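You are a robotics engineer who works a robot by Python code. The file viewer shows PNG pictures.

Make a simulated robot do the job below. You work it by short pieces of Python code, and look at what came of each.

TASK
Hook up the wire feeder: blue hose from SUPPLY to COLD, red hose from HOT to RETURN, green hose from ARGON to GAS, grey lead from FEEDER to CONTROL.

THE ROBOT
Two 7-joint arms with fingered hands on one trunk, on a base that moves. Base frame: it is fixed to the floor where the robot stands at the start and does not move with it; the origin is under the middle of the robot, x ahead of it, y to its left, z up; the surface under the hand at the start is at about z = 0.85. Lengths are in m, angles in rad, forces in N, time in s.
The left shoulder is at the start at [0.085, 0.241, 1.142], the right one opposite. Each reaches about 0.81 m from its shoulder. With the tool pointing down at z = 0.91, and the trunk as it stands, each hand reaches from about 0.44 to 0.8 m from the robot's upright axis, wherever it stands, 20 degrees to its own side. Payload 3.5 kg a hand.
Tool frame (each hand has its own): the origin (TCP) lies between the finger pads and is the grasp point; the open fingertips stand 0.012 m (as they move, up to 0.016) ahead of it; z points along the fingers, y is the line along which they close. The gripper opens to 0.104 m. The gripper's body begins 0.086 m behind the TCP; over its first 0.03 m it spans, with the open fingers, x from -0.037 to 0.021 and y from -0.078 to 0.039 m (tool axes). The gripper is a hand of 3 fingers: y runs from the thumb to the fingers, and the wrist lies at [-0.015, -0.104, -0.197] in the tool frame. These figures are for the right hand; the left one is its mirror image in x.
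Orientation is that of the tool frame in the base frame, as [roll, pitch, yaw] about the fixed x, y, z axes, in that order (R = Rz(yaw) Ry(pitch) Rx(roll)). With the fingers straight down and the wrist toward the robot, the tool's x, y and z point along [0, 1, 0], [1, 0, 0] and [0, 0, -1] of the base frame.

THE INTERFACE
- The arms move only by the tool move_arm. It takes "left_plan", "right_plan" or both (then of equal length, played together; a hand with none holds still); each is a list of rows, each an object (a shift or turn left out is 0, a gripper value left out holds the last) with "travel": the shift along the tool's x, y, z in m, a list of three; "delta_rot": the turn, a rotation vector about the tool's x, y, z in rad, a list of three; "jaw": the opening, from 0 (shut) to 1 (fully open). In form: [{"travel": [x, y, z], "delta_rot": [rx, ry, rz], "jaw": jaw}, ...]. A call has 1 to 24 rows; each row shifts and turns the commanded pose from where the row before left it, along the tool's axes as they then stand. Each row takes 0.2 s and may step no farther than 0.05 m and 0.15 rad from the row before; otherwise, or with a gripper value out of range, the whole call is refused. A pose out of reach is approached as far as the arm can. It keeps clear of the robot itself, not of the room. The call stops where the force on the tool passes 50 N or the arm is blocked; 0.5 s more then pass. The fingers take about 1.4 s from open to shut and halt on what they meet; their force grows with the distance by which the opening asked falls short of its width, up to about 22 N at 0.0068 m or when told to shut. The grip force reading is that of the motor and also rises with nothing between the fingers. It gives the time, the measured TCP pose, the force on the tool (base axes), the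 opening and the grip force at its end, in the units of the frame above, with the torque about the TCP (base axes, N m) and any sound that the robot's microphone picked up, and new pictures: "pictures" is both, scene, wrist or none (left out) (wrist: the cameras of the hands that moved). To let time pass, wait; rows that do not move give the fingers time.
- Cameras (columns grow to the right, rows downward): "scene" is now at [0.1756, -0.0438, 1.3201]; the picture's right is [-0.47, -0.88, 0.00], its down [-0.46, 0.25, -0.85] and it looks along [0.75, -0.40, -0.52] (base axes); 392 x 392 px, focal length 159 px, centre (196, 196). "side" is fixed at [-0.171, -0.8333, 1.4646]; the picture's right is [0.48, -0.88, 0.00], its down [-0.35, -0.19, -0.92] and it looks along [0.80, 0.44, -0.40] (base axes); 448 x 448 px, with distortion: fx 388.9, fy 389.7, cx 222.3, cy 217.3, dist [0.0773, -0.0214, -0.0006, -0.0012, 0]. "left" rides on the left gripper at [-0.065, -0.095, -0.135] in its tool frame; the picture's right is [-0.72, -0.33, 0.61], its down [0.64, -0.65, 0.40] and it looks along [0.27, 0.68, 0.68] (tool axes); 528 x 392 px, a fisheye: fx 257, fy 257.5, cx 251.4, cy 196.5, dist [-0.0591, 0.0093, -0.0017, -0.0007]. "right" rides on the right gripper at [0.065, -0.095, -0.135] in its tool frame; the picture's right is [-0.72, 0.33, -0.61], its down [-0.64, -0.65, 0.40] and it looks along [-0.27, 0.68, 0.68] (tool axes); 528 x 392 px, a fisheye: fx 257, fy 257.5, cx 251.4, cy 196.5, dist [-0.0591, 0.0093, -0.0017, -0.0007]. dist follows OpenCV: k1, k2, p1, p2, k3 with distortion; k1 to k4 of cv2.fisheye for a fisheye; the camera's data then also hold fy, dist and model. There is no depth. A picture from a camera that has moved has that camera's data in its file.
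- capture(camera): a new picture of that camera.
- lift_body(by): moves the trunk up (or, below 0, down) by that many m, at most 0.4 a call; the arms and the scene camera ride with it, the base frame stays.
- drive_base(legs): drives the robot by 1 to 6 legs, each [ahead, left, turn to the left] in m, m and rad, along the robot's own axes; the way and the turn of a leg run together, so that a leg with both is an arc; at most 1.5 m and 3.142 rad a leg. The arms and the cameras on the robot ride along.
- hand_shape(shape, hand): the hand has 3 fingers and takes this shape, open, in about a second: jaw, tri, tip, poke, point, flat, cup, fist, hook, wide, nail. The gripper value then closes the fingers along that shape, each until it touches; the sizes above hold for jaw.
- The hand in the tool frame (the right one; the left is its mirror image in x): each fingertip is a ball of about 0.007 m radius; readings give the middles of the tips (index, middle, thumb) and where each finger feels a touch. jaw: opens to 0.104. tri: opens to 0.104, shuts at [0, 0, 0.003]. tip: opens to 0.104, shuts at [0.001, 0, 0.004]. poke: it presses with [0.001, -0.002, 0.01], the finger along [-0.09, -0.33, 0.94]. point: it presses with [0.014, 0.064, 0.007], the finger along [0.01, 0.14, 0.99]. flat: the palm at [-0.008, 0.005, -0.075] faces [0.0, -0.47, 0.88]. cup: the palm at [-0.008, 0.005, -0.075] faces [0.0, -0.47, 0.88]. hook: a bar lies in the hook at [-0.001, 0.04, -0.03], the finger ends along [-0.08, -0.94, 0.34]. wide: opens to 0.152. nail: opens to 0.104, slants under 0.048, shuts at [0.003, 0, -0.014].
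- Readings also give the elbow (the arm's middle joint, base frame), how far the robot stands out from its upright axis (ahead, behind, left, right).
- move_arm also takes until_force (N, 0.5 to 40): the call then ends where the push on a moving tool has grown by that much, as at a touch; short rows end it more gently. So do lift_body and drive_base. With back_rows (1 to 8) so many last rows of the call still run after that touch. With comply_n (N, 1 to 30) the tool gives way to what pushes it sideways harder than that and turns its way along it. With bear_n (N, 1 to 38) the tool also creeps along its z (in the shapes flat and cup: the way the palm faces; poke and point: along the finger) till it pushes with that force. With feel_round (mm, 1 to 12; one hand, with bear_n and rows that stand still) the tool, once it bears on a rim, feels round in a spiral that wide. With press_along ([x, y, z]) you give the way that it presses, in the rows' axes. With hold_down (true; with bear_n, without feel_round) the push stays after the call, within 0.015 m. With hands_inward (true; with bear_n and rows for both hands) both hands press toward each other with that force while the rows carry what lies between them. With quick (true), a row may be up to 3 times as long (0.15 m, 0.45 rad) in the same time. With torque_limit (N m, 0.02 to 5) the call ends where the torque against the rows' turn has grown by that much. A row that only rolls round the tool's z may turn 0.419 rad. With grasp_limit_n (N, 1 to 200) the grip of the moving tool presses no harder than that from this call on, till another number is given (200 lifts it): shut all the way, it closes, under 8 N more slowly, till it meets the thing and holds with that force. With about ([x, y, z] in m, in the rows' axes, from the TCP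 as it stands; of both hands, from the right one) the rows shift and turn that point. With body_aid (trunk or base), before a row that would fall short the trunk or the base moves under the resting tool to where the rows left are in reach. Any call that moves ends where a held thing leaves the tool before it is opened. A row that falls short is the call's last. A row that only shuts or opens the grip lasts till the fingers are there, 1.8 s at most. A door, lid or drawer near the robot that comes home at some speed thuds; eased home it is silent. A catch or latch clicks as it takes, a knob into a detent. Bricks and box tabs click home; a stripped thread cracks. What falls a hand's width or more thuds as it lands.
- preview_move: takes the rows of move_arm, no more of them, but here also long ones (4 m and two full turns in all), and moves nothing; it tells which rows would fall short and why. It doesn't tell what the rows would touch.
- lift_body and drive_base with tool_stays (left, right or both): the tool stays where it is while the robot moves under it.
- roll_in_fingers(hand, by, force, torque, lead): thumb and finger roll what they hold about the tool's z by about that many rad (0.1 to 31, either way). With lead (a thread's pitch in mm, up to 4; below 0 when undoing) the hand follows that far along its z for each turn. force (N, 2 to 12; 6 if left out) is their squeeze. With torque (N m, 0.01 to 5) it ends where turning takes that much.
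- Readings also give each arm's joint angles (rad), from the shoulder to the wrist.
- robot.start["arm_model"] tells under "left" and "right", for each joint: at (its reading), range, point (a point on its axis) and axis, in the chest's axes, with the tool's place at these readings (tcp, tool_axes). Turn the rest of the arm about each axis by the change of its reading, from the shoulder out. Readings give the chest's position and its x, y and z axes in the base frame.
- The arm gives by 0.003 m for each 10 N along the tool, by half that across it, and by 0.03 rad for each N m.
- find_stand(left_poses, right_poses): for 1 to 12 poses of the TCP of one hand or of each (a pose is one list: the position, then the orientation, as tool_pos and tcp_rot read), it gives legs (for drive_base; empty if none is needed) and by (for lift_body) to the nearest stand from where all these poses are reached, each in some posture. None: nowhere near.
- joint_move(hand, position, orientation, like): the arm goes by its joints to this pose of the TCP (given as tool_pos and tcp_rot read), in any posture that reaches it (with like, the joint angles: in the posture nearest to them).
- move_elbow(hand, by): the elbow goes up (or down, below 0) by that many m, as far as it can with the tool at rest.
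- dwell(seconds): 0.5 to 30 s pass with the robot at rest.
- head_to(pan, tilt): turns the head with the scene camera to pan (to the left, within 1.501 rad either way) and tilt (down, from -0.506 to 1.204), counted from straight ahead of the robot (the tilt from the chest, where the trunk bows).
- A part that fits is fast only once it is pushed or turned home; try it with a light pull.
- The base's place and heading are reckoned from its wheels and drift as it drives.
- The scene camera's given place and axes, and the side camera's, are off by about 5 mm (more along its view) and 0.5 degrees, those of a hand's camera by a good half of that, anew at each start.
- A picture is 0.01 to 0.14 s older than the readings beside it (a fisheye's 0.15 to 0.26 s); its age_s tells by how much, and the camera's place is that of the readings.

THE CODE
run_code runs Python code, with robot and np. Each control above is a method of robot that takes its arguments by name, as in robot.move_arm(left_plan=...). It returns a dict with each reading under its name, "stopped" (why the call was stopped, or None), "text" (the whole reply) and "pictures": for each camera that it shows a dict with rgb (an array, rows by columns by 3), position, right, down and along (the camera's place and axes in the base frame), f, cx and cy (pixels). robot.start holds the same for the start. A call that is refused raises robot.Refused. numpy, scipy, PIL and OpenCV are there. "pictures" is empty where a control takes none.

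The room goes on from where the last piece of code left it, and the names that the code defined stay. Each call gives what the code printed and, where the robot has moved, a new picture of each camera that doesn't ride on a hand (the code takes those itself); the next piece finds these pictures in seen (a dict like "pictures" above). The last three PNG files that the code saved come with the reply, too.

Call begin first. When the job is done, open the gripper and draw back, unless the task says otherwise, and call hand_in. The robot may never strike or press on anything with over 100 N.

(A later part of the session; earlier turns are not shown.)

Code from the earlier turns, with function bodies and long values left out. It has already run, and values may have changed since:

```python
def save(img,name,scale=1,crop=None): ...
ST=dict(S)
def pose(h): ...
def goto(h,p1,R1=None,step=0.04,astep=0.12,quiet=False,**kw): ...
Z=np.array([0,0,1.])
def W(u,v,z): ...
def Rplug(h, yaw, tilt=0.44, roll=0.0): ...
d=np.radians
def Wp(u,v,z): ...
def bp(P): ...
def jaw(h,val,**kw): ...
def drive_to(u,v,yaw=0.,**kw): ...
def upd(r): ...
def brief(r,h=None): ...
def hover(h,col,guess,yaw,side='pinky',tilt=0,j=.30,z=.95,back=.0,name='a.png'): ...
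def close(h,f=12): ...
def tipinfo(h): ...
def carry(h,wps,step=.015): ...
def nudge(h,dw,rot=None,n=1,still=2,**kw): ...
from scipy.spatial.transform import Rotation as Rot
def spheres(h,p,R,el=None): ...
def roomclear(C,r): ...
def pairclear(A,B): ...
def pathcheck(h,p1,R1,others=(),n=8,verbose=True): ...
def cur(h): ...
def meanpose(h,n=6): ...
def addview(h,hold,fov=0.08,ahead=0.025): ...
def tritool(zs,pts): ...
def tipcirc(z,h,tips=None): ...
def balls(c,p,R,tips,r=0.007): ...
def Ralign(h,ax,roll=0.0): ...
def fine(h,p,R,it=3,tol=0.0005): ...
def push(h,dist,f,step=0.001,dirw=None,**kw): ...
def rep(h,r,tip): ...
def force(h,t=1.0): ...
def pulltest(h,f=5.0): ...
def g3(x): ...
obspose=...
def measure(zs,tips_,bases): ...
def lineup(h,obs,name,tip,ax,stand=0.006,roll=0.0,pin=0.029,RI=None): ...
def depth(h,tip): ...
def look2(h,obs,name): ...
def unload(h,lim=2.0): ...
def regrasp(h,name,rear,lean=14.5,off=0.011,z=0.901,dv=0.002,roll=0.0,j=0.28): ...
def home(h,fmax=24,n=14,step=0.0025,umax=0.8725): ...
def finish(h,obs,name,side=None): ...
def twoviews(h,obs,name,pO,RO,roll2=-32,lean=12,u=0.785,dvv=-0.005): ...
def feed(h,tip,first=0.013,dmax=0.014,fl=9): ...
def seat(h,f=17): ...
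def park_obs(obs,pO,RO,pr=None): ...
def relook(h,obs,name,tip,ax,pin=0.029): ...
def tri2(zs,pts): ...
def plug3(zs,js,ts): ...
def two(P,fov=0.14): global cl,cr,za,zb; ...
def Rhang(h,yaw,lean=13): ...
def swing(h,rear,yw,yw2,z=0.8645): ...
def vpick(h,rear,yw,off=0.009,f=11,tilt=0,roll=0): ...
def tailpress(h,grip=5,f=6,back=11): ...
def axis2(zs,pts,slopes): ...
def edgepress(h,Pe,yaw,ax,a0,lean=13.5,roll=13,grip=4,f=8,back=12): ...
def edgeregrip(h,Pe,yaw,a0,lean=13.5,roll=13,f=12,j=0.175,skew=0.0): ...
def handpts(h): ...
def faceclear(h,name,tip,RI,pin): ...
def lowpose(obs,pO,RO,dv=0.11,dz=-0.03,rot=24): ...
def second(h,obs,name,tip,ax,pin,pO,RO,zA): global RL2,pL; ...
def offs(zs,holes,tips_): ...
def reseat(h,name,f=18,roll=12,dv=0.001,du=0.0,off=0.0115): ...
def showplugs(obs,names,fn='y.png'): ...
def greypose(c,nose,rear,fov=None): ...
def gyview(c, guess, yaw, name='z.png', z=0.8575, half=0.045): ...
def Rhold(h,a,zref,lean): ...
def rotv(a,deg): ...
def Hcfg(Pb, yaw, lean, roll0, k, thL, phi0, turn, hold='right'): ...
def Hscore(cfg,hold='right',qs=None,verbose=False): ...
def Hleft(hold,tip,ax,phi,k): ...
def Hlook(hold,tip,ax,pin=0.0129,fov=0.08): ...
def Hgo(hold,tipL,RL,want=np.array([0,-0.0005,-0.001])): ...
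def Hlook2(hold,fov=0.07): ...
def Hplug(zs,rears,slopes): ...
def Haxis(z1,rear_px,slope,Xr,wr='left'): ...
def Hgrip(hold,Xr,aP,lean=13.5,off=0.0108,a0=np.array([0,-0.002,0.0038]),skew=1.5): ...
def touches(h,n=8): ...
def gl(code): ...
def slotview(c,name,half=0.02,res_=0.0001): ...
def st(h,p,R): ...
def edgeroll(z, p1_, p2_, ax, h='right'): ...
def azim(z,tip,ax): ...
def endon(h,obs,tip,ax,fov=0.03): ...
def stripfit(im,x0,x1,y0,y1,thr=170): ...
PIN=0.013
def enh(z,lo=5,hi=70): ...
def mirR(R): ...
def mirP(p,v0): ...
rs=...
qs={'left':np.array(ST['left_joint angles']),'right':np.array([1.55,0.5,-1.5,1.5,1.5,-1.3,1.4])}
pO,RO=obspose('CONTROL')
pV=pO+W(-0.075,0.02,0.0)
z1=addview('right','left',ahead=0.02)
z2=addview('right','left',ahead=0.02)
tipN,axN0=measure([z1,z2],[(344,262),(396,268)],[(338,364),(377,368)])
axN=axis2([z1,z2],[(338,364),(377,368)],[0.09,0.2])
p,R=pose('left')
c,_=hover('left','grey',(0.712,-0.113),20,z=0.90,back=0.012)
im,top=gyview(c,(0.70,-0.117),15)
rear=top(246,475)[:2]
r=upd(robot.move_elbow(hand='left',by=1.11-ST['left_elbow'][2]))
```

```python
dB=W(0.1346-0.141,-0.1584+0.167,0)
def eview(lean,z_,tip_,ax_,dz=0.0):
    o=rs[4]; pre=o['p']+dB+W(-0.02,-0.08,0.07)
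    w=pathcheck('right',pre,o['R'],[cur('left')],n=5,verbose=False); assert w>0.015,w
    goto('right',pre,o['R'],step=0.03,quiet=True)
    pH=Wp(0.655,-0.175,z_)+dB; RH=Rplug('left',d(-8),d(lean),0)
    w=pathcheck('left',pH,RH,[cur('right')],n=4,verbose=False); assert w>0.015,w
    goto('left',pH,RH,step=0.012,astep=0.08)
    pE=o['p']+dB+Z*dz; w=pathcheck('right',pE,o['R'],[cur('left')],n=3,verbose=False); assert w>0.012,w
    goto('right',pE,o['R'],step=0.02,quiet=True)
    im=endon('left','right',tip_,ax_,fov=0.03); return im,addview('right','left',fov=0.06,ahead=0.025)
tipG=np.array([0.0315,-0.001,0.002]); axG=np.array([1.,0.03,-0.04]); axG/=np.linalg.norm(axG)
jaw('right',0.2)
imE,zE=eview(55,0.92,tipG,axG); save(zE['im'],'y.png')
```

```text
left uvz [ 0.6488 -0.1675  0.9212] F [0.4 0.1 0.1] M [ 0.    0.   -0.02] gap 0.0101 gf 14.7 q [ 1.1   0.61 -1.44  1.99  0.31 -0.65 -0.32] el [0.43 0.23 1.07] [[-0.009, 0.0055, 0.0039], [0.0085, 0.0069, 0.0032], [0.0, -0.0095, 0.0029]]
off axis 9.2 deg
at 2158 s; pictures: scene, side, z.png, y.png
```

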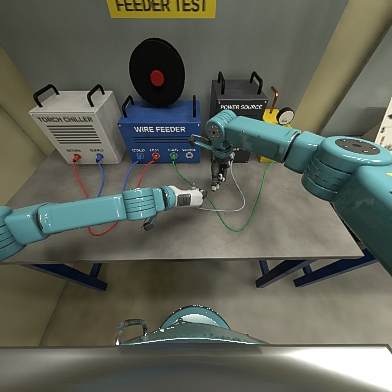

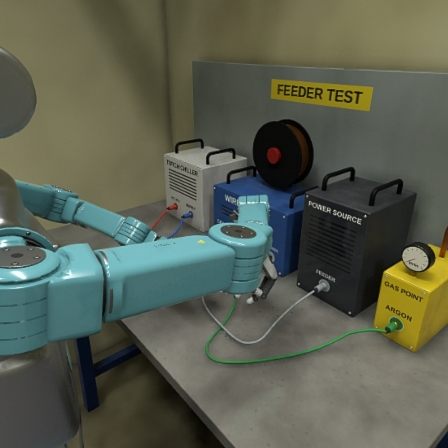

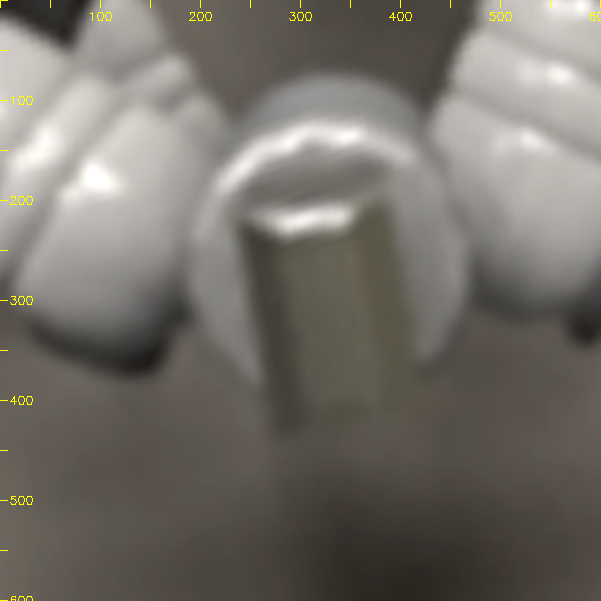

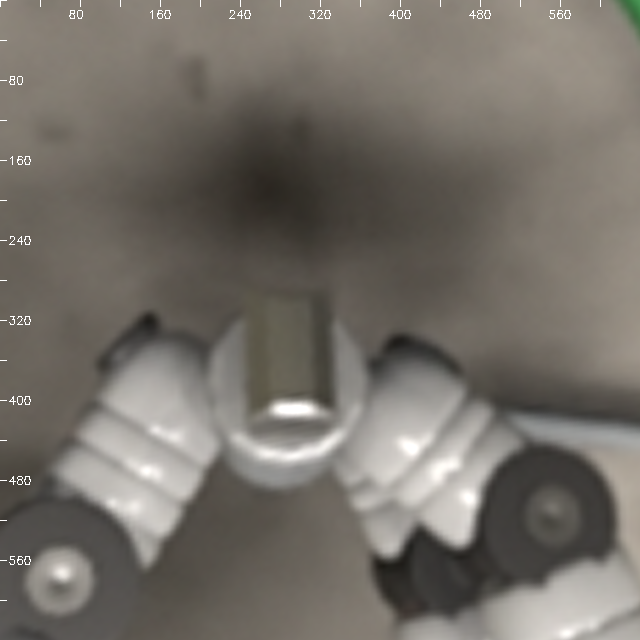

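```python
tipG=np.array([0.0315,-0.0025,0.003]); axG=np.array([1.,0.0,-0.03]); axG/=np.linalg.norm(axG); PHI=9
Pb=tuple(bp(Wp(0.625,-0.205,0.928)+dB))
cfg=Hcfg(Pb,-60,46,66,0,65,PHI,84,hold='left'); s=Hscore(cfg,hold='left',qs=qs); print(np.round(s[:3],3)); (Ph0,Rh0),_,_,_=cfg
pw,Rw=pose('right'); goto('right',pw+W(-0.01,-0.07,0.06),Rw,step=0.02,quiet=True); goto('right',pw+W(-0.03,-0.13,0.12),Rw,step=0.03,quiet=True)
w=pathcheck('left',Ph0,Rh0,[cur('right')],n=5,verbose=False); assert w>0.015
goto('left',Ph0,Rh0,step=0.012,astep=0.06)
pW,RW,a,T_=Hleft('left',tipG,axG,PHI,0); Rv=rotv(a,55)@RW
w=pathcheck('right',pW+a*0.06,Rv,[cur('left')],n=5,verbose=False); assert w>0.015
goto('right',pW+a*0.06,Rv,step=0.025,quiet=True); goto('right',pW+a*0.033,Rv,step=0.008)
zA,_=Hlook('left',tipG,axG,fov=0.06)
goto('right',pW+a*0.033,RW,step=0.008,astep=0.08)
zB,_=Hlook('left',tipG,axG,fov=0.06)
save(np.hstack([zA['im'],zB['im']]),'z.png'); save(np.hstack([zA['raw'],zB['raw']]),'y.png')
```

```text
[0.404 0.036 0.03 ]
left uvz [ 0.62   -0.1923  0.9256] F [ 0.4 -0.6 -0.2] M [-0.01 -0.04  0.02] gap 0.0101 gf 14.9 q [ 1.24  0.23 -1.67  1.98  0.17 -1.43 -0.55] el [0.48 0.12 1.07] [[-0.0092, 0.0067, 0.0045], [0.0076, 0.0062, 0.003], [-0.0001, -0.0104, 0.0027]]
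right uvz [ 0.6408 -0.2271  0.9727] F [ 1.2 -1.  -0.2] M [0.   0.02 0.01] gap 0.0198 gf 0.1 q [ 1.44  0.67 -1.38  1.76  1.34 -1.17  1.59] el [ 0.45 -0.57  1.15] 
tip in wrench frame [0.0003 0.0027 0.0316]
right uvz [ 0.6447 -0.2308  0.9737] F [ 0.6  1.4 -0.1] M [ 0.04 -0.01  0.  ] gap 0.0198 gf 0.1 q [ 1.58  0.36 -1.44  1.32  1.62 -1.7   2.22] el [ 0.49 -0.49  1.18] 
tip in wrench frame [ 0.0012 -0.001   0.0345]
at 2171 s; pictures: scene, side, z.png, y.png
```

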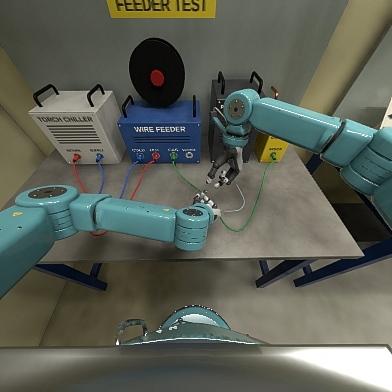

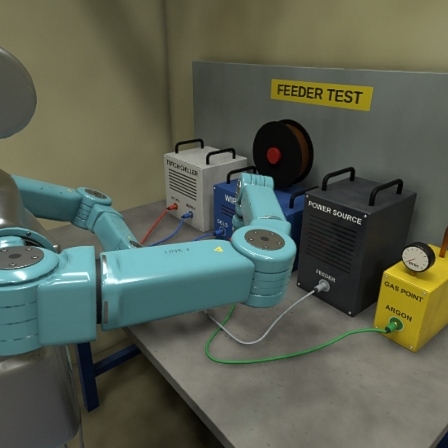

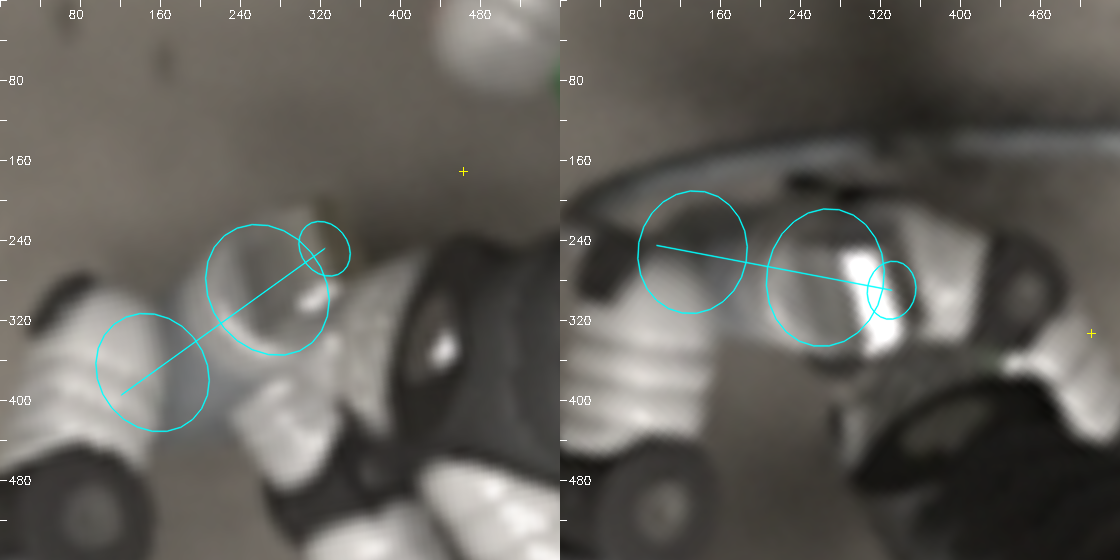

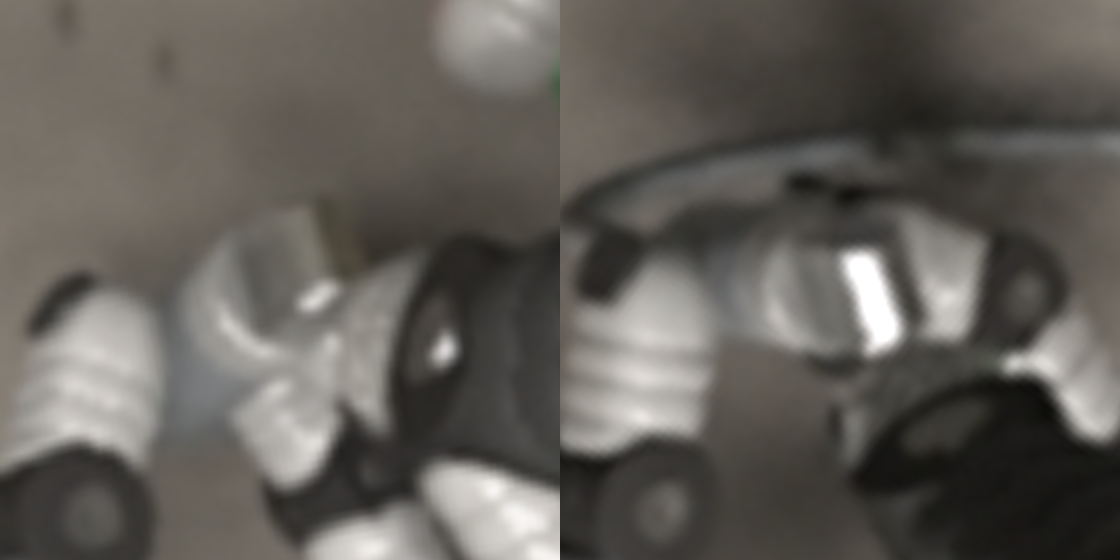

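```python
t1,e1=tritool([zA,zB],[(337,239),(340,291)]); print(t1.round(4),e1)
t2,e2=tritool([zA,zB,zE],[(337,239),(340,291),(291,347)]); print(t2.round(4),e2)
tipG=0.5*(t1+t2); assert np.linalg.norm(tipG-np.array([0.0315,-0.0025,0.003]))<0.004
pW,RW,a,T_=Hleft('left',tipG,axG,PHI,0)
goto('right',pW+a*0.02,RW,step=0.008,astep=0.08,quiet=True)
Hgo('left',tipG,RW,want=np.array([0,-0.0007,-0.002]))
close('right',6); brief(None,'left'); touches('right',3)
z1,z2=Hlook('left',tipG,axG)
```

```text
[ 0.0337 -0.0025  0.0031] [np.float64(0.29), np.float64(0.29)]
[ 0.0337 -0.0025  0.0032] [np.float64(0.3), np.float64(0.32), np.float64(0.17)]
[-0.0014  0.0003 -0.001 ]
[-0.0001  0.0003  0.0012]
[-0.0001  0.0003  0.0012]
[ 0.0015  0.0013 -0.0005]
right uvz [ 0.6335 -0.2094  0.9462] F [ 0.1 -1.   0.3] M [-0.04 -0.01 -0.01] gap 0.001 gf 5.6 q [ 1.53  0.32 -1.46  1.33  1.58 -1.65  2.27] el [ 0.49 -0.48  1.16] [[0.0022, 0.0017, 0.0046], None, [0.0008, -0.0064, 0.0026]]
left uvz [ 0.6201 -0.1922  0.9258] F [0.2 0.2 0.7] M [-0.02 -0.02  0.02] gap 0.0096 gf 14.9 q [ 1.24  0.23 -1.67  1.98  0.18 -1.43 -0.55] el [0.47 0.12 1.07] [[-0.0096, 0.0055, 0.0038], [0.0081, 0.0048, 0.0033], [-0.0001, -0.0101, 0.003]]
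tips [[0.002, 0.0071, 0.0049], [-0.008, -0.0025, -0.0581], [0.0005, -0.012, 0.0026]]
touch-tip [[0.0001, -0.0052, 0.0005], [nan, nan, nan], [0.0007, 0.0059, 0.0004]]
tip in wrench frame [ 0.0006 -0.0022 -0.0036]
at 2183 s; pictures: scene, side, z.png
```

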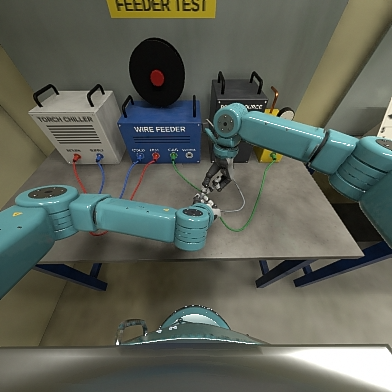

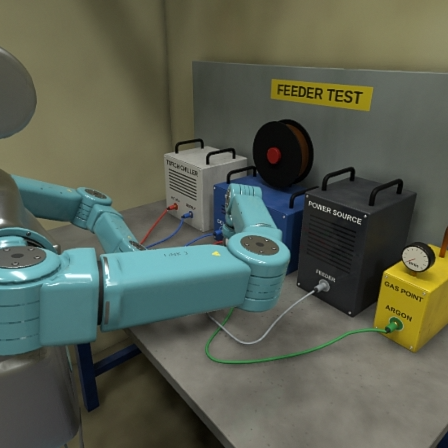

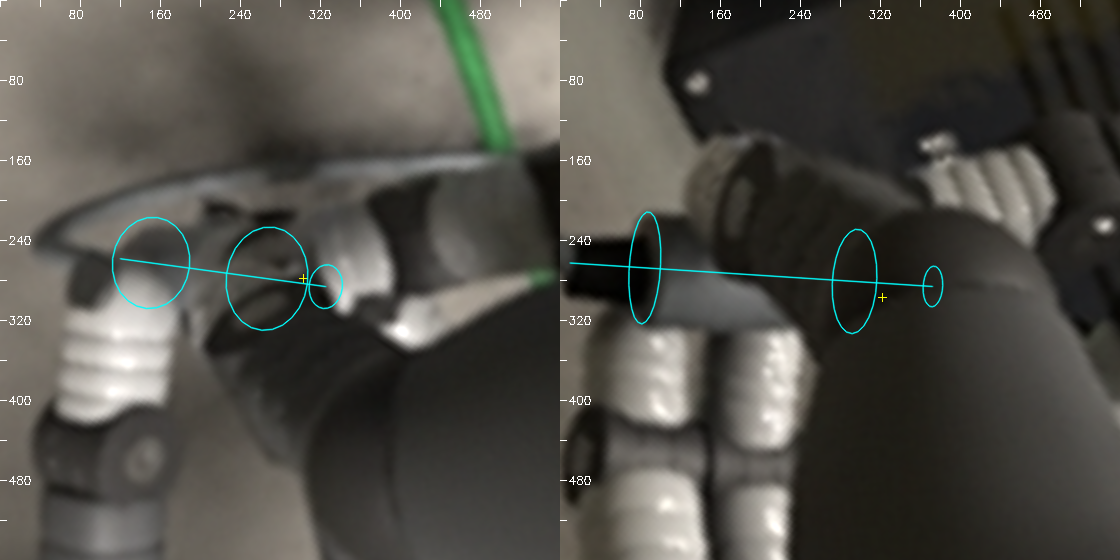

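```python
close('right',15); tipinfo('right')
ft=np.array(ST['right_fingertips']); assert ST['right_grip_force']>11 and ft[0,1]-ft[2,1]>0.0145 and abs(ft[0,0]-ft[2,0])<0.0045
p,R=pose('left'); a=R@axG; up0=-R[:,2]; up0-=a*(up0@a); up0/=np.linalg.norm(up0)
jaw('left',0.17); tipinfo('right'); ft=np.array(ST['right_fingertips']); assert ft[0,1]-ft[2,1]>0.0145
jaw('left',0.32)
goto('left',p-R[:,2]*0.026,R,step=0.006,quiet=True)
pw,Rw=pose('right'); goto('right',pw,rotv(a,65)@Rw,astep=0.06)
R1=Rhold('left',a,-rotv(a,-21)@up0,d(11)); p1=pw-a*0.031-R1[:,2]*0.028
goto('left',p1,R1,step=0.006,astep=0.06)
z1,z2=Hlook2('left'); tipinfo('right')
```

```text
right uvz [ 0.6331 -0.2097  0.9478] F [-0.1 -1.3 -0.2] M [-0.04 -0.03  0.01] gap 0.0005 gf 14.9 q [ 1.53  0.32 -1.46  1.33  1.58 -1.65  2.27] el [ 0.49 -0.48  1.16] [[0.0028, 0.0019, 0.0049], None, [0.0008, -0.0065, 0.0035]]
  tips [[0.003, 0.0063, 0.0052], [-0.0078, -0.0022, -0.0593], [0.0007, -0.011, 0.0022]]
  tips [[0.0017, 0.0059, 0.0047], [-0.0078, -0.0022, -0.0593], [0.0007, -0.011, 0.0022]]
right uvz [ 0.6338 -0.2096  0.9455] F [ 0.2 -0.2  0.5] M [ 0.01 -0.01 -0.01] gap 0.0 gf 15.1 q [ 1.36  0.67 -1.4   1.77  1.28 -1.    1.45] el [ 0.44 -0.57  1.13] [[0.0014, 0.0019, 0.0049], None, [0.0026, -0.0056, 0.0031]]
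left uvz [ 0.597  -0.1878  0.9357] F [-1.3 -0.7  0.6] M [ 0.02 -0.   -0.01] gap 0.0317 gf 0.2 q [ 1.3   0.54 -1.71  2.16  0.23 -0.89 -0.68] el [0.46 0.21 1.1 ] 
  tips [[0.0017, 0.0059, 0.0047], [-0.0078, -0.0022, -0.0593], [0.0025, -0.0116, 0.0032]]
at 2195 s; pictures: scene, side, z.png
```

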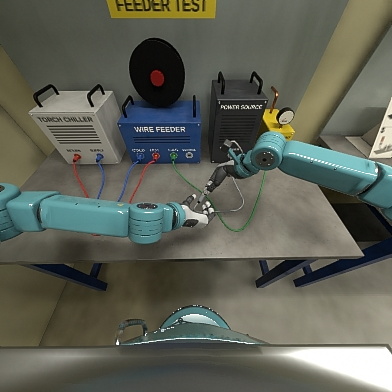

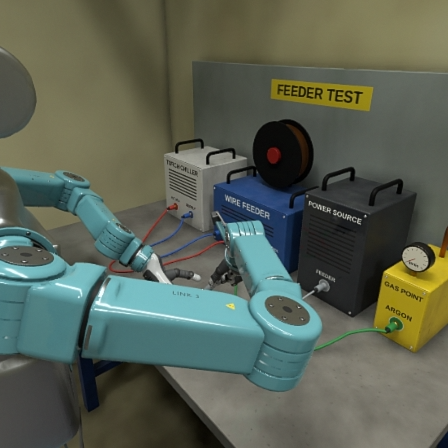

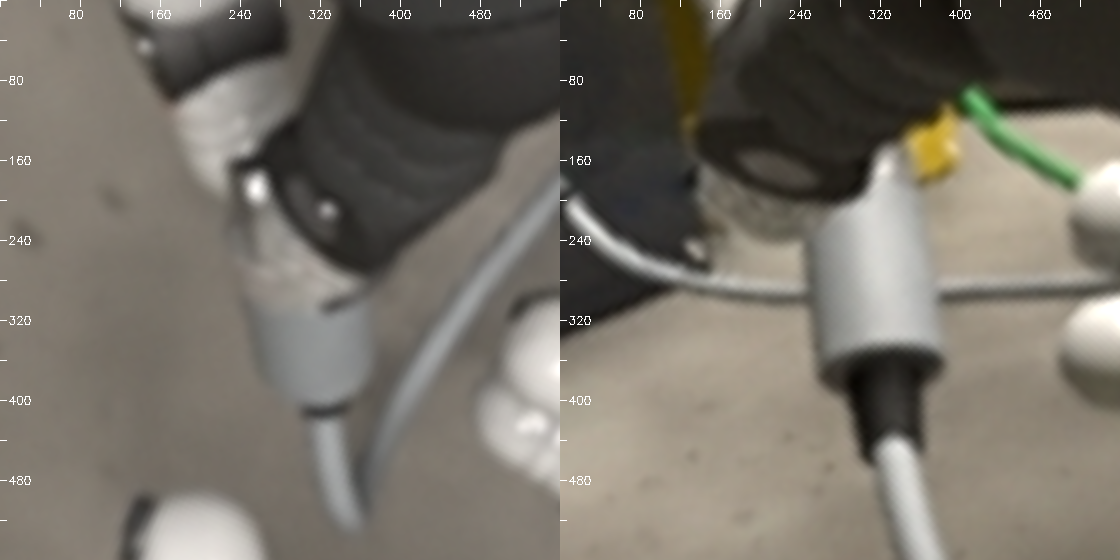

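```python
Xr,aP0=Hplug([z1,z2],[(317,358),(321,370)],[-0.18,-0.13])
pw,Rw=pose('right'); print('rear in wrench',(Rw.T@(Xr-pw)).round(4),(Rw.T@aP0).round(3))
aP=Haxis(z1,(317,358),-0.18,Xr,wr='right')
p1,R1=Hgrip('left',Xr,aP,lean=10.5,off=0.0112,a0=np.array([0,-0.002,0.004])); p,R=pose('left'); print((R.T@(p1-p)).round(4),np.degrees(Rot.from_matrix(R.T@R1).as_rotvec()).round(1))
lw=np.cross(Rw[:,1],aP); lw/=np.linalg.norm(lw); print('long axis in left tool',(R1.T@lw).round(3))
A=spheres('left',p1,R1); B=cur('right'); pc=pairclear((A[0][2:],A[1][2:]),(B[0][2:],B[1][2:])); print('pair',pc,'room',roomclear(*A))
dr=np.degrees(np.linalg.norm(Rot.from_matrix(R.T@R1).as_rotvec()))
if pc>0.012 and dr<25:
    goto('left',p1-R1[:,2]*0.02,R1,step=0.005,astep=0.05,quiet=True)
    goto('left',p1-R1[:,2]*0.001,R1,step=0.002,until_force=1.5)
    z1,z2=Hlook2('left'); tipinfo('right')
```

```text
plane angle 17.0
rear in hold [-0.0112  0.0029  0.0228] [np.float64(0.07), np.float64(0.07)] axis in hold [ 0.97  -0.108  0.217]
rear in wrench [-0.0038 -0.0048  0.0394] [ 0.116  0.029 -0.993]
pin point [-0.0002 -0.0028  0.004 ] len 0.0356
axis in wrench [ 0.102  0.055 -0.993]
[-0.0005  0.0043  0.022 ] [ 0.1 -3.7 -7.1]
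long axis in left tool [-0.043  0.995  0.089]
pair 0.03269457877739246 room 0.046950215376576176
left uvz [ 0.616  -0.1941  0.9269] F [ 0.1 -0.4 -1. ] M [ 0.01 -0.04 -0.01] gap 0.0317 gf 0.0 q [ 1.25  0.52 -1.65  2.08  0.24 -0.84 -0.6 ] el [0.45 0.2  1.08] 
  tips [[0.0017, 0.0059, 0.0047], [-0.0078, -0.0022, -0.0593], [0.0017, -0.0117, 0.0034]]
at 2199 s; pictures: scene, side, z.png
```

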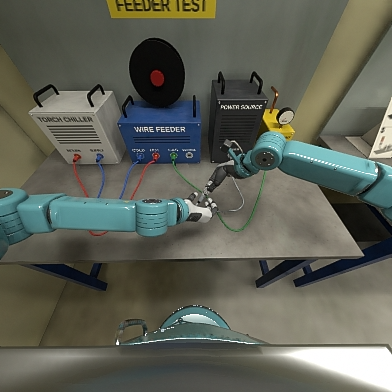

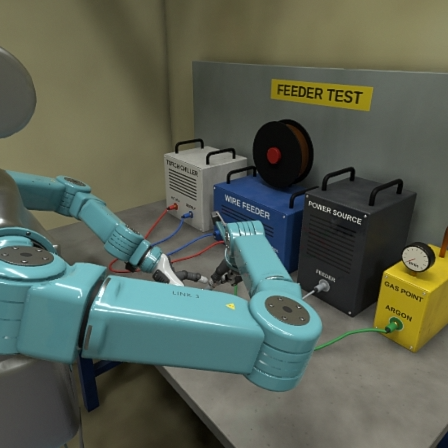

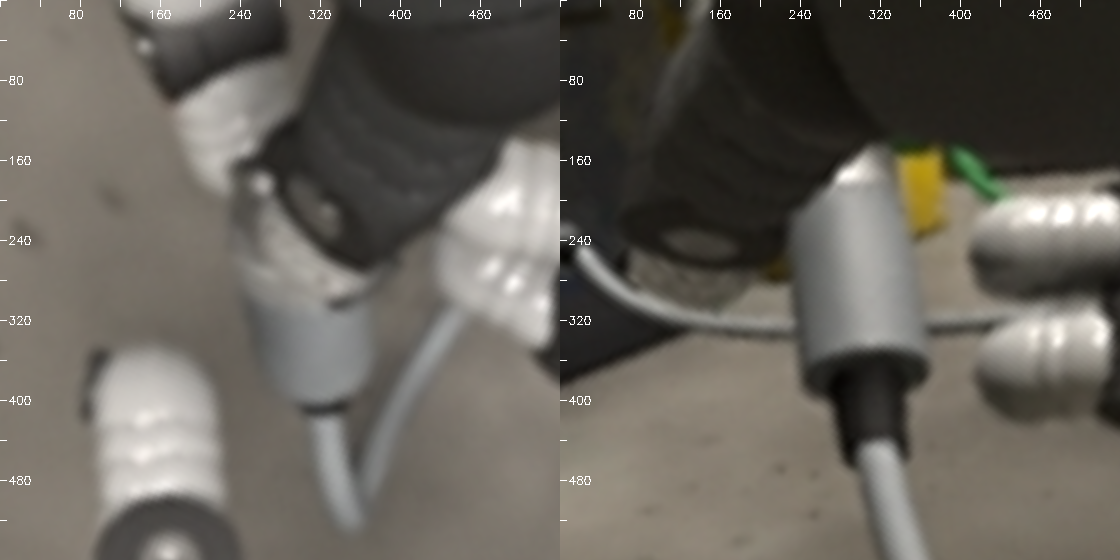

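```python
Xr,aP0=Hplug([z1,z2],[(317,355),(305,374)],[-0.18,-0.12]); aP=Haxis(z1,(317,355),-0.18,Xr,wr='right')
p,R=pose('left'); print('axis in tool',(R.T@aP).round(3),'grip pt',(R.T@(Xr+aP*0.0112-p)).round(4))
p1,R1=Hgrip('left',Xr,aP,lean=10.5,off=0.0112,a0=np.array([0,-0.002,0.0038])); print((R.T@(p1-p)).round(4),np.degrees(Rot.from_matrix(R.T@R1).as_rotvec()).round(1))
for k in range(4):
    goto('left',p1,R1,quiet=True); p,R=pose('left'); e=R.T@(p1-p); print(e.round(4))
    if abs(e[2])<0.0007: break
if abs(e[2])<0.001:
    close('left',4); touches('left',5)
z1,z2=Hlook2('left')
```

```text
plane angle 16.0
rear in hold [-0.0118 -0.0012  0.0032] [np.float64(1.01), np.float64(1.01)] axis in hold [0.992 0.003 0.128]
pin point [-0.0003 -0.0029  0.004 ] len 0.036
axis in wrench [ 0.091  0.019 -0.996]
axis in tool [0.988 0.038 0.147] grip pt [-0.0007 -0.0009  0.0051]
[-0.0009  0.0011  0.0013] [0.2 2.  0.7]
[-0.0002 -0.0014 -0.0006]
left uvz [ 0.6168 -0.1958  0.9251] F [-0.2  0.5  0.4] M [-0.   -0.02  0.  ] gap 0.0104 gf 4.0 q [ 1.24  0.52 -1.66  2.07  0.19 -0.82 -0.61] el [0.46 0.2  1.08] [[-0.0079, 0.0074, 0.0041], [0.0081, 0.0075, 0.004], [0.0004, -0.0088, 0.004]]
tips [[-0.0094, 0.0121, 0.0035], [0.0094, 0.0111, 0.0039], [0.0, -0.0153, 0.0034]]
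touch-tip [[0.0004, -0.0053, 0.0004], [-0.0016, -0.0039, 0.0013], [-0.0001, 0.0066, 0.0005]]
at 2206 s; pictures: scene, side, z.png
```

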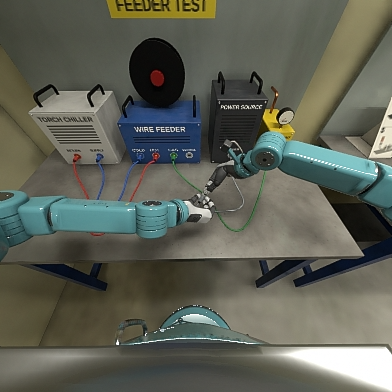

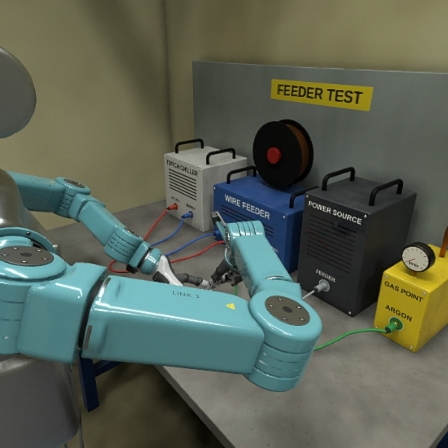

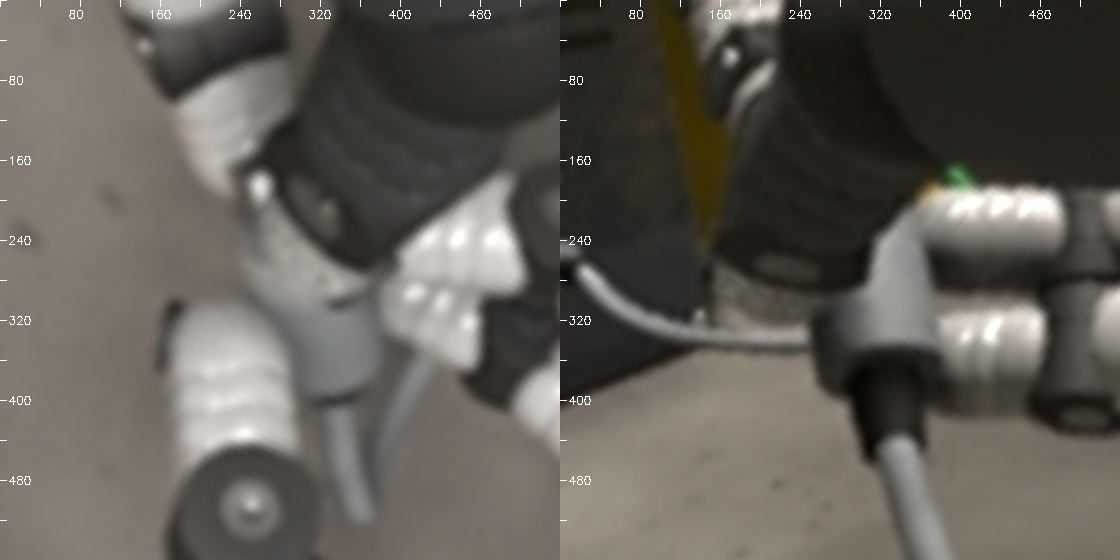

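```python
pc0,Rc0=pose('left'); jaw('left',0.2); pT=pc0+Rc0[:,2]*0.001
gain=0.8
for k in range(8):
    p,R=pose('left'); e=Rc0.T@(pT-p); print(e.round(4))
    if abs(e[2])<0.00035 and np.abs(e[:2]).max()<0.0012: break
    nudge('left',Rc0@e*gain*np.array([1,1,1]),n=1); gain=0.6
if abs(e[2])<0.0005:
    close('left',4); touches('left',6)
z1,z2=Hlook2('left')
```

```text
[ 0.0001 -0.0003  0.001 ]
[-0.     -0.0003  0.001 ]
[-0.0002  0.001  -0.0005]
[ 0.0023 -0.0002 -0.0004]
[-0.0018  0.0001  0.0006]
[-0.0001  0.0001  0.0003]
left uvz [ 0.6178 -0.1957  0.9252] F [0.8 0.7 0.5] M [-0.02  0.05  0.  ] gap 0.0111 gf 3.6 q [ 1.24  0.52 -1.66  2.07  0.19 -0.82 -0.61] el [0.45 0.2  1.08] [[-0.0091, 0.0063, 0.0038], [0.0078, 0.0065, 0.0037], [0.0007, -0.0097, 0.0027]]
tips [[-0.0095, 0.0109, 0.0034], [0.008, 0.0117, 0.0048], [-0.0003, -0.0167, 0.0037]]
touch-tip [[0.0006, -0.0049, -0.0004], [0.0002, -0.0056, -0.0007], [0.0003, 0.0068, -0.0008]]
at 2216 s; pictures: scene, side, z.png
```

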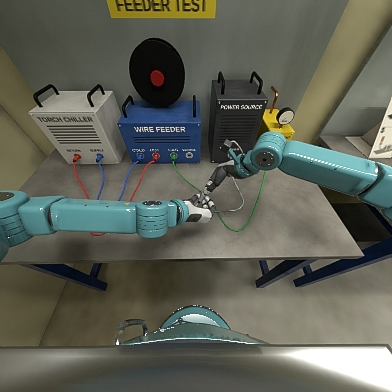

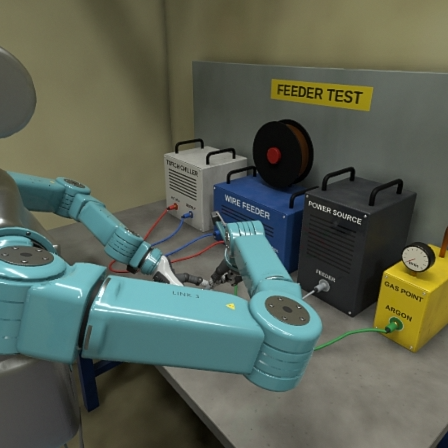

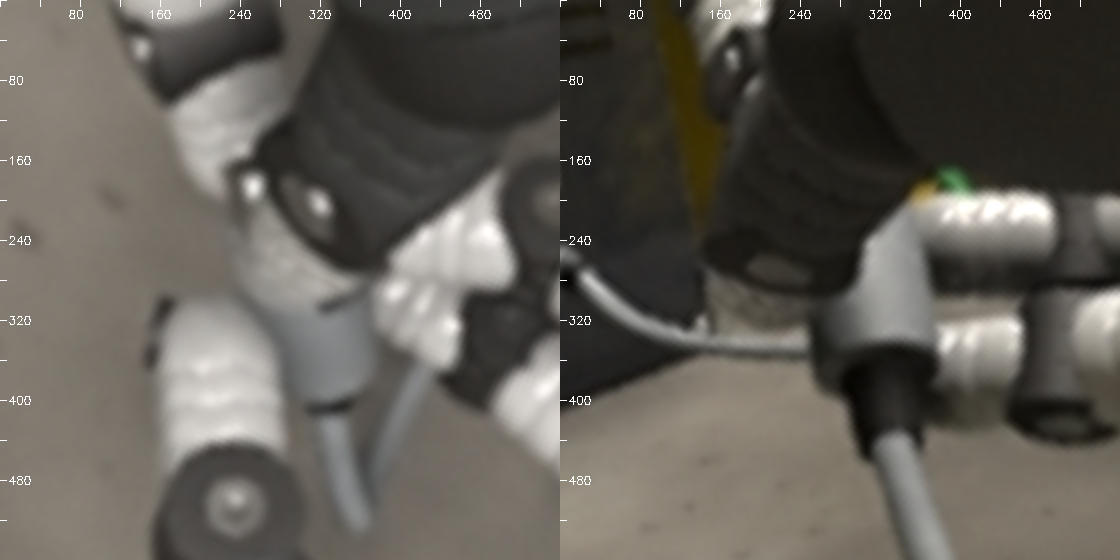

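```python
close('left',12); jaw('right',0.22); pw,Rw=pose('right'); goto('right',pw-Rw[:,2]*0.028,Rw,step=0.007,quiet=True)
close('left',14); touches('left',3)
tip=np.array([0.031,-0.002,0.009]); axH=np.array([0.985,0,0.174])
pw,Rw=pose('right'); goto('right',pw-Rw[:,2]*0.04+W(0,-0.04,0.02),Rw,quiet=True)
imE,zE=eview(66,0.928,tip,axH,dz=0.006); touches('left',3)
```

```text
left uvz [ 0.6178 -0.1957  0.9251] F [0.9 1.  0.1] M [ 0.02 -0.01  0.  ] gap 0.0098 gf 11.8 q [ 1.24  0.52 -1.66  2.07  0.19 -0.82 -0.61] el [0.45 0.2  1.08] [[-0.0086, 0.0064, 0.0024], [0.0078, 0.0056, 0.0039], [0.0008, -0.0102, 0.0031]]
left uvz [ 0.6172 -0.1959  0.9251] F [-0.2 -0.   0. ] M [-0.02 -0.01  0.02] gap 0.0097 gf 13.9 q [ 1.23  0.52 -1.66  2.07  0.19 -0.82 -0.61] el [0.45 0.2  1.08] [[-0.0078, 0.0062, 0.0026], [0.009, 0.0064, 0.0037], [0.0009, -0.0098, 0.0032]]
tips [[-0.0097, 0.0106, 0.004], [0.0087, 0.0113, 0.004], [0.0005, -0.0147, 0.0029]]
touch-tip [[0.0019, -0.0047, -0.0013], [0.0004, -0.0059, -0.0001], [0.0001, 0.0043, 0.0003]]
left uvz [ 0.6497 -0.1645  0.9275] F [0.5 0.2 0.9] M [ 0.   -0.01  0.  ] gap 0.0103 gf 14.7 q [ 0.96  0.62 -1.38  2.02  0.   -0.61 -0.3 ] el [0.41 0.23 1.03] [[-0.0095, 0.0059, 0.0029], [0.0082, 0.0057, 0.0032], [-0.0001, -0.0086, 0.0028]]
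off axis 10.8 deg
tips [[-0.0092, 0.01, 0.004], [0.0087, 0.0113, 0.004], [0.0007, -0.0155, 0.0026]]
touch-tip [[0.0004, -0.004, -0.0012], [0.0002, -0.0052, -0.0003], [-0.0007, 0.0063, -0.0008]]
at 2233 s; pictures: scene, side, z.png
```

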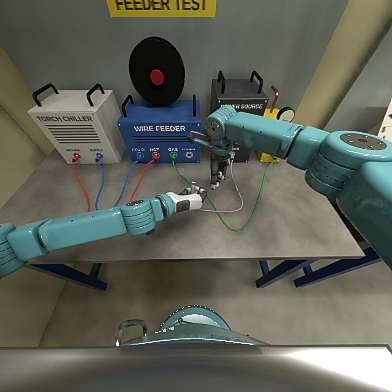

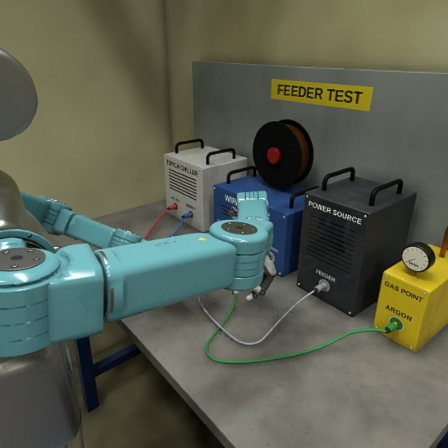

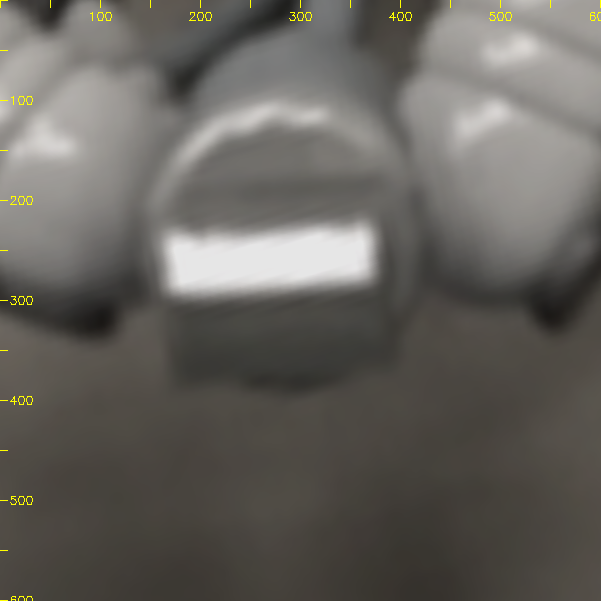

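```python
fits=stripfit(imE,185,355,205,315,thr=165); print(fits); rho=float(np.mean(fits))
pw,Rw=pose('right'); goto('right',pw+W(-0.01,-0.07,0.07),Rw,step=0.025,quiet=True)
p,R=Wp(0.57,-0.33,1.04),Rplug('right',d(-75),d(8),0)
w=pathcheck('right',p,R,[cur('left')],n=4,verbose=False); assert w>0.02,w
goto('right',p,R,quiet=True)
p=Wp(0.735,-0.155,0.905); R=Rplug('left',0,d(11),0)
w=pathcheck('left',p,R,[cur('right')],n=4,verbose=False); assert w>0.015,w
goto('left',p,R,step=0.012,astep=0.06)
drive_to(0.273,-0.338,tool_stays='left'); touches('left',2)
if ST['left_touch'][1] and ST['left_touch'][1][2]<0.007:
    pO,RO=obspose('CONTROL')
    z1,z2=twoviews('left','right','CONTROL',pO,RO,u=0.795,lean=11)
```

```text
[np.float64(-3.7), np.float64(-4.2)]
left uvz [ 0.7341 -0.1575  0.9049] F [-0.2 -0.3 -0.4] M [ 0.01 -0.01 -0.01] gap 0.0094 gf 13.7 q [ 1.46  0.26 -1.52  1.05  1.79 -0.88 -1.  ] el [0.5  0.13 1.14] [[-0.0081, 0.0061, 0.0028], [0.0093, 0.0061, 0.0041], [0.0007, -0.0098, 0.003]]
left uvz [ 0.7364 -0.1597  0.9054] F [ 0.3 -0.3  0.1] M [-0.02 -0.01 -0.01] gap 0.0094 gf 14.1 q [ 1.41  1.04 -1.57  1.9   1.73 -0.79 -0.92] el [0.52 0.14 1.16] [[-0.0083, 0.0058, 0.0035], [0.0088, 0.0075, 0.0047], [0.0005, -0.0101, 0.0031]]
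right uvz [ 0.7125 -0.5131  1.0397] F [ 0.1  0.4 -0.3] M [ 0.   -0.01 -0.01] gap 0.0264 gf 0.0 q [ 1.79  0.87 -1.55  2.35  1.03 -1.48  1.18] el [ 0.55 -0.8   1.23] 
base [ 0.2788 -0.3441 -0.0154]
tips [[-0.0086, 0.0103, 0.004], [0.0087, 0.0113, 0.004], [-0.0006, -0.0152, 0.003]]
touch-tip [[0.0008, -0.0042, -0.0008], [-0.0003, -0.005, -0.0003], [0.0002, 0.0052, -0.0002]]
left uvz [ 0.7963 -0.1555  0.8991] F [ 0.6  0.2 -0.8] M [0.01 0.   0.01] gap 0.0094 gf 13.8 q [ 1.39  0.9  -1.51  1.61  1.84 -0.87 -1.1 ] el [0.55 0.11 1.15] [[-0.0081, 0.0058, 0.0024], [0.0085, 0.0054, 0.0043], [0.0001, -0.0096, 0.0039]]
path 0.06698335097047318
right uvz [ 0.7215 -0.2808  1.0046] F [-0.3  0.8 -0.1] M [-0.01 -0.03  0.01] gap 0.0264 gf 0.0 q [ 1.54  0.19 -1.36  1.47  1.58 -1.57  2.22] el [ 0.64 -0.62  1.17] 
right uvz [ 0.7498 -0.2491  0.9249] F [-0.5  0.7 -0.5] M [ 0.01 -0.01 -0.02] gap 0.0264 gf 0.1 q [ 1.44  0.04 -1.44  1.18  1.5  -1.44  2.05] el [ 0.64 -0.57  1.13] 
loc n 4 shift [-0.0008  0.0017] dyaw 0.0092 med px 0.23 sd [0.0003 0.0004 0.0029]
loc n 9 shift [-0.0004  0.0007] dyaw -0.0048 med px 0.44 sd [0.0003 0.0002 0.0031]
left uvz [ 0.7976 -0.1562  0.934 ] F [0.3 1.  0.6] M [-0.03  0.02  0.01] gap 0.0087 gf 14.0 q [ 1.06  0.96 -1.16  1.43  2.49 -0.95 -1.7 ] el [0.52 0.12 1.1 ] [[-0.008, 0.005, 0.0029], [0.0092, 0.0069, 0.0034], [-0.0002, -0.01, 0.0029]]
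at 2258 s; pictures: scene, side, z.png
```

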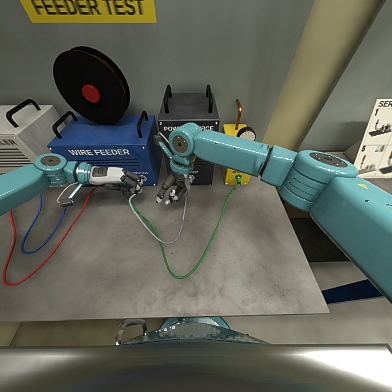

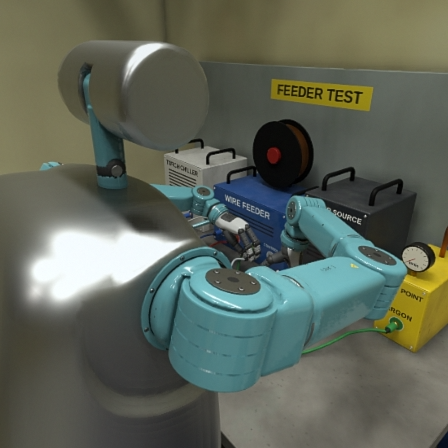

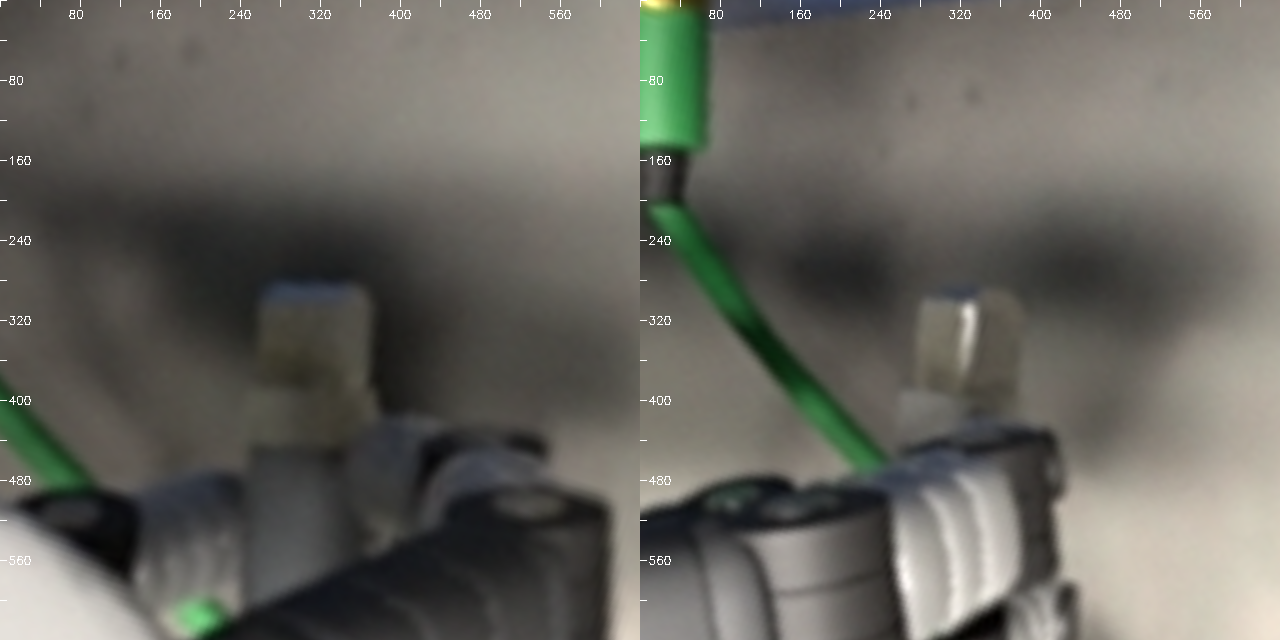

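```python
tip,ax0=measure([z1,z2],[(316,283),(332,288)],[(313,388),(327,393)])
ax=axis2([z1,z2],[(313,388),(327,393)],[0.03,0.05]); ax=(ax+ax0)/np.linalg.norm(ax+ax0)
RI=Ralign('left',ax,d(rho)); faceclear('left','CONTROL',tip,RI,PIN)
S_,RI,zA=lineup('left','right','CONTROL',tip,ax,stand=0.011,pin=PIN,RI=RI)
zB=second('left','right','CONTROL',tip,ax,PIN,pO,RO,zA); save(np.hstack([zA['im'],zB['im']]),'y.png')
```

```text
tip [ 0.0288 -0.0019  0.0115] [np.float64(0.3), np.float64(0.3)] base [ 0.0159 -0.002   0.0083] [np.float64(0.31), np.float64(0.31)] len 0.0133 yaw/pitch [ 0.5 13.6]
axis yaw/pitch [ 0.5 13.7]
face clearance [(np.float64(0.0007), array([ 0.884, -0.092,  1.037])), (np.float64(0.0011), array([ 0.884, -0.163,  0.905])), (np.float64(0.0019), array([ 0.883, -0.081,  1.029]))]
left uvz [ 0.8417 -0.1542  0.9033] F [ 0.4 -0.1 -0.4] M [-0.01 -0.    0.02] gap 0.0087 gf 14.4 q [ 1.36  0.83 -1.44  1.41  1.96 -0.88 -1.29] el [0.56 0.1  1.14] [[-0.0081, 0.0055, 0.0022], [0.0089, 0.0056, 0.0031], [-0.0001, -0.0096, 0.0026]]
tip now [ 0.8737 -0.1521  0.8988] [ 1.    -0.     0.006]
clear 0.019789986329524667
right uvz [ 0.7392 -0.2985  0.9232] F [-0.2  0.9  0.1] M [-0.01  0.02 -0.01] gap 0.0264 gf 0.1 q [ 1.2   0.39 -1.29  1.47  1.6  -1.15  1.83] el [ 0.6  -0.68  1.08] 
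tip now [ 0.8737 -0.1521  0.8987] [ 1.    -0.     0.006]
at 2264 s; pictures: scene, side, z.png, y.png
```

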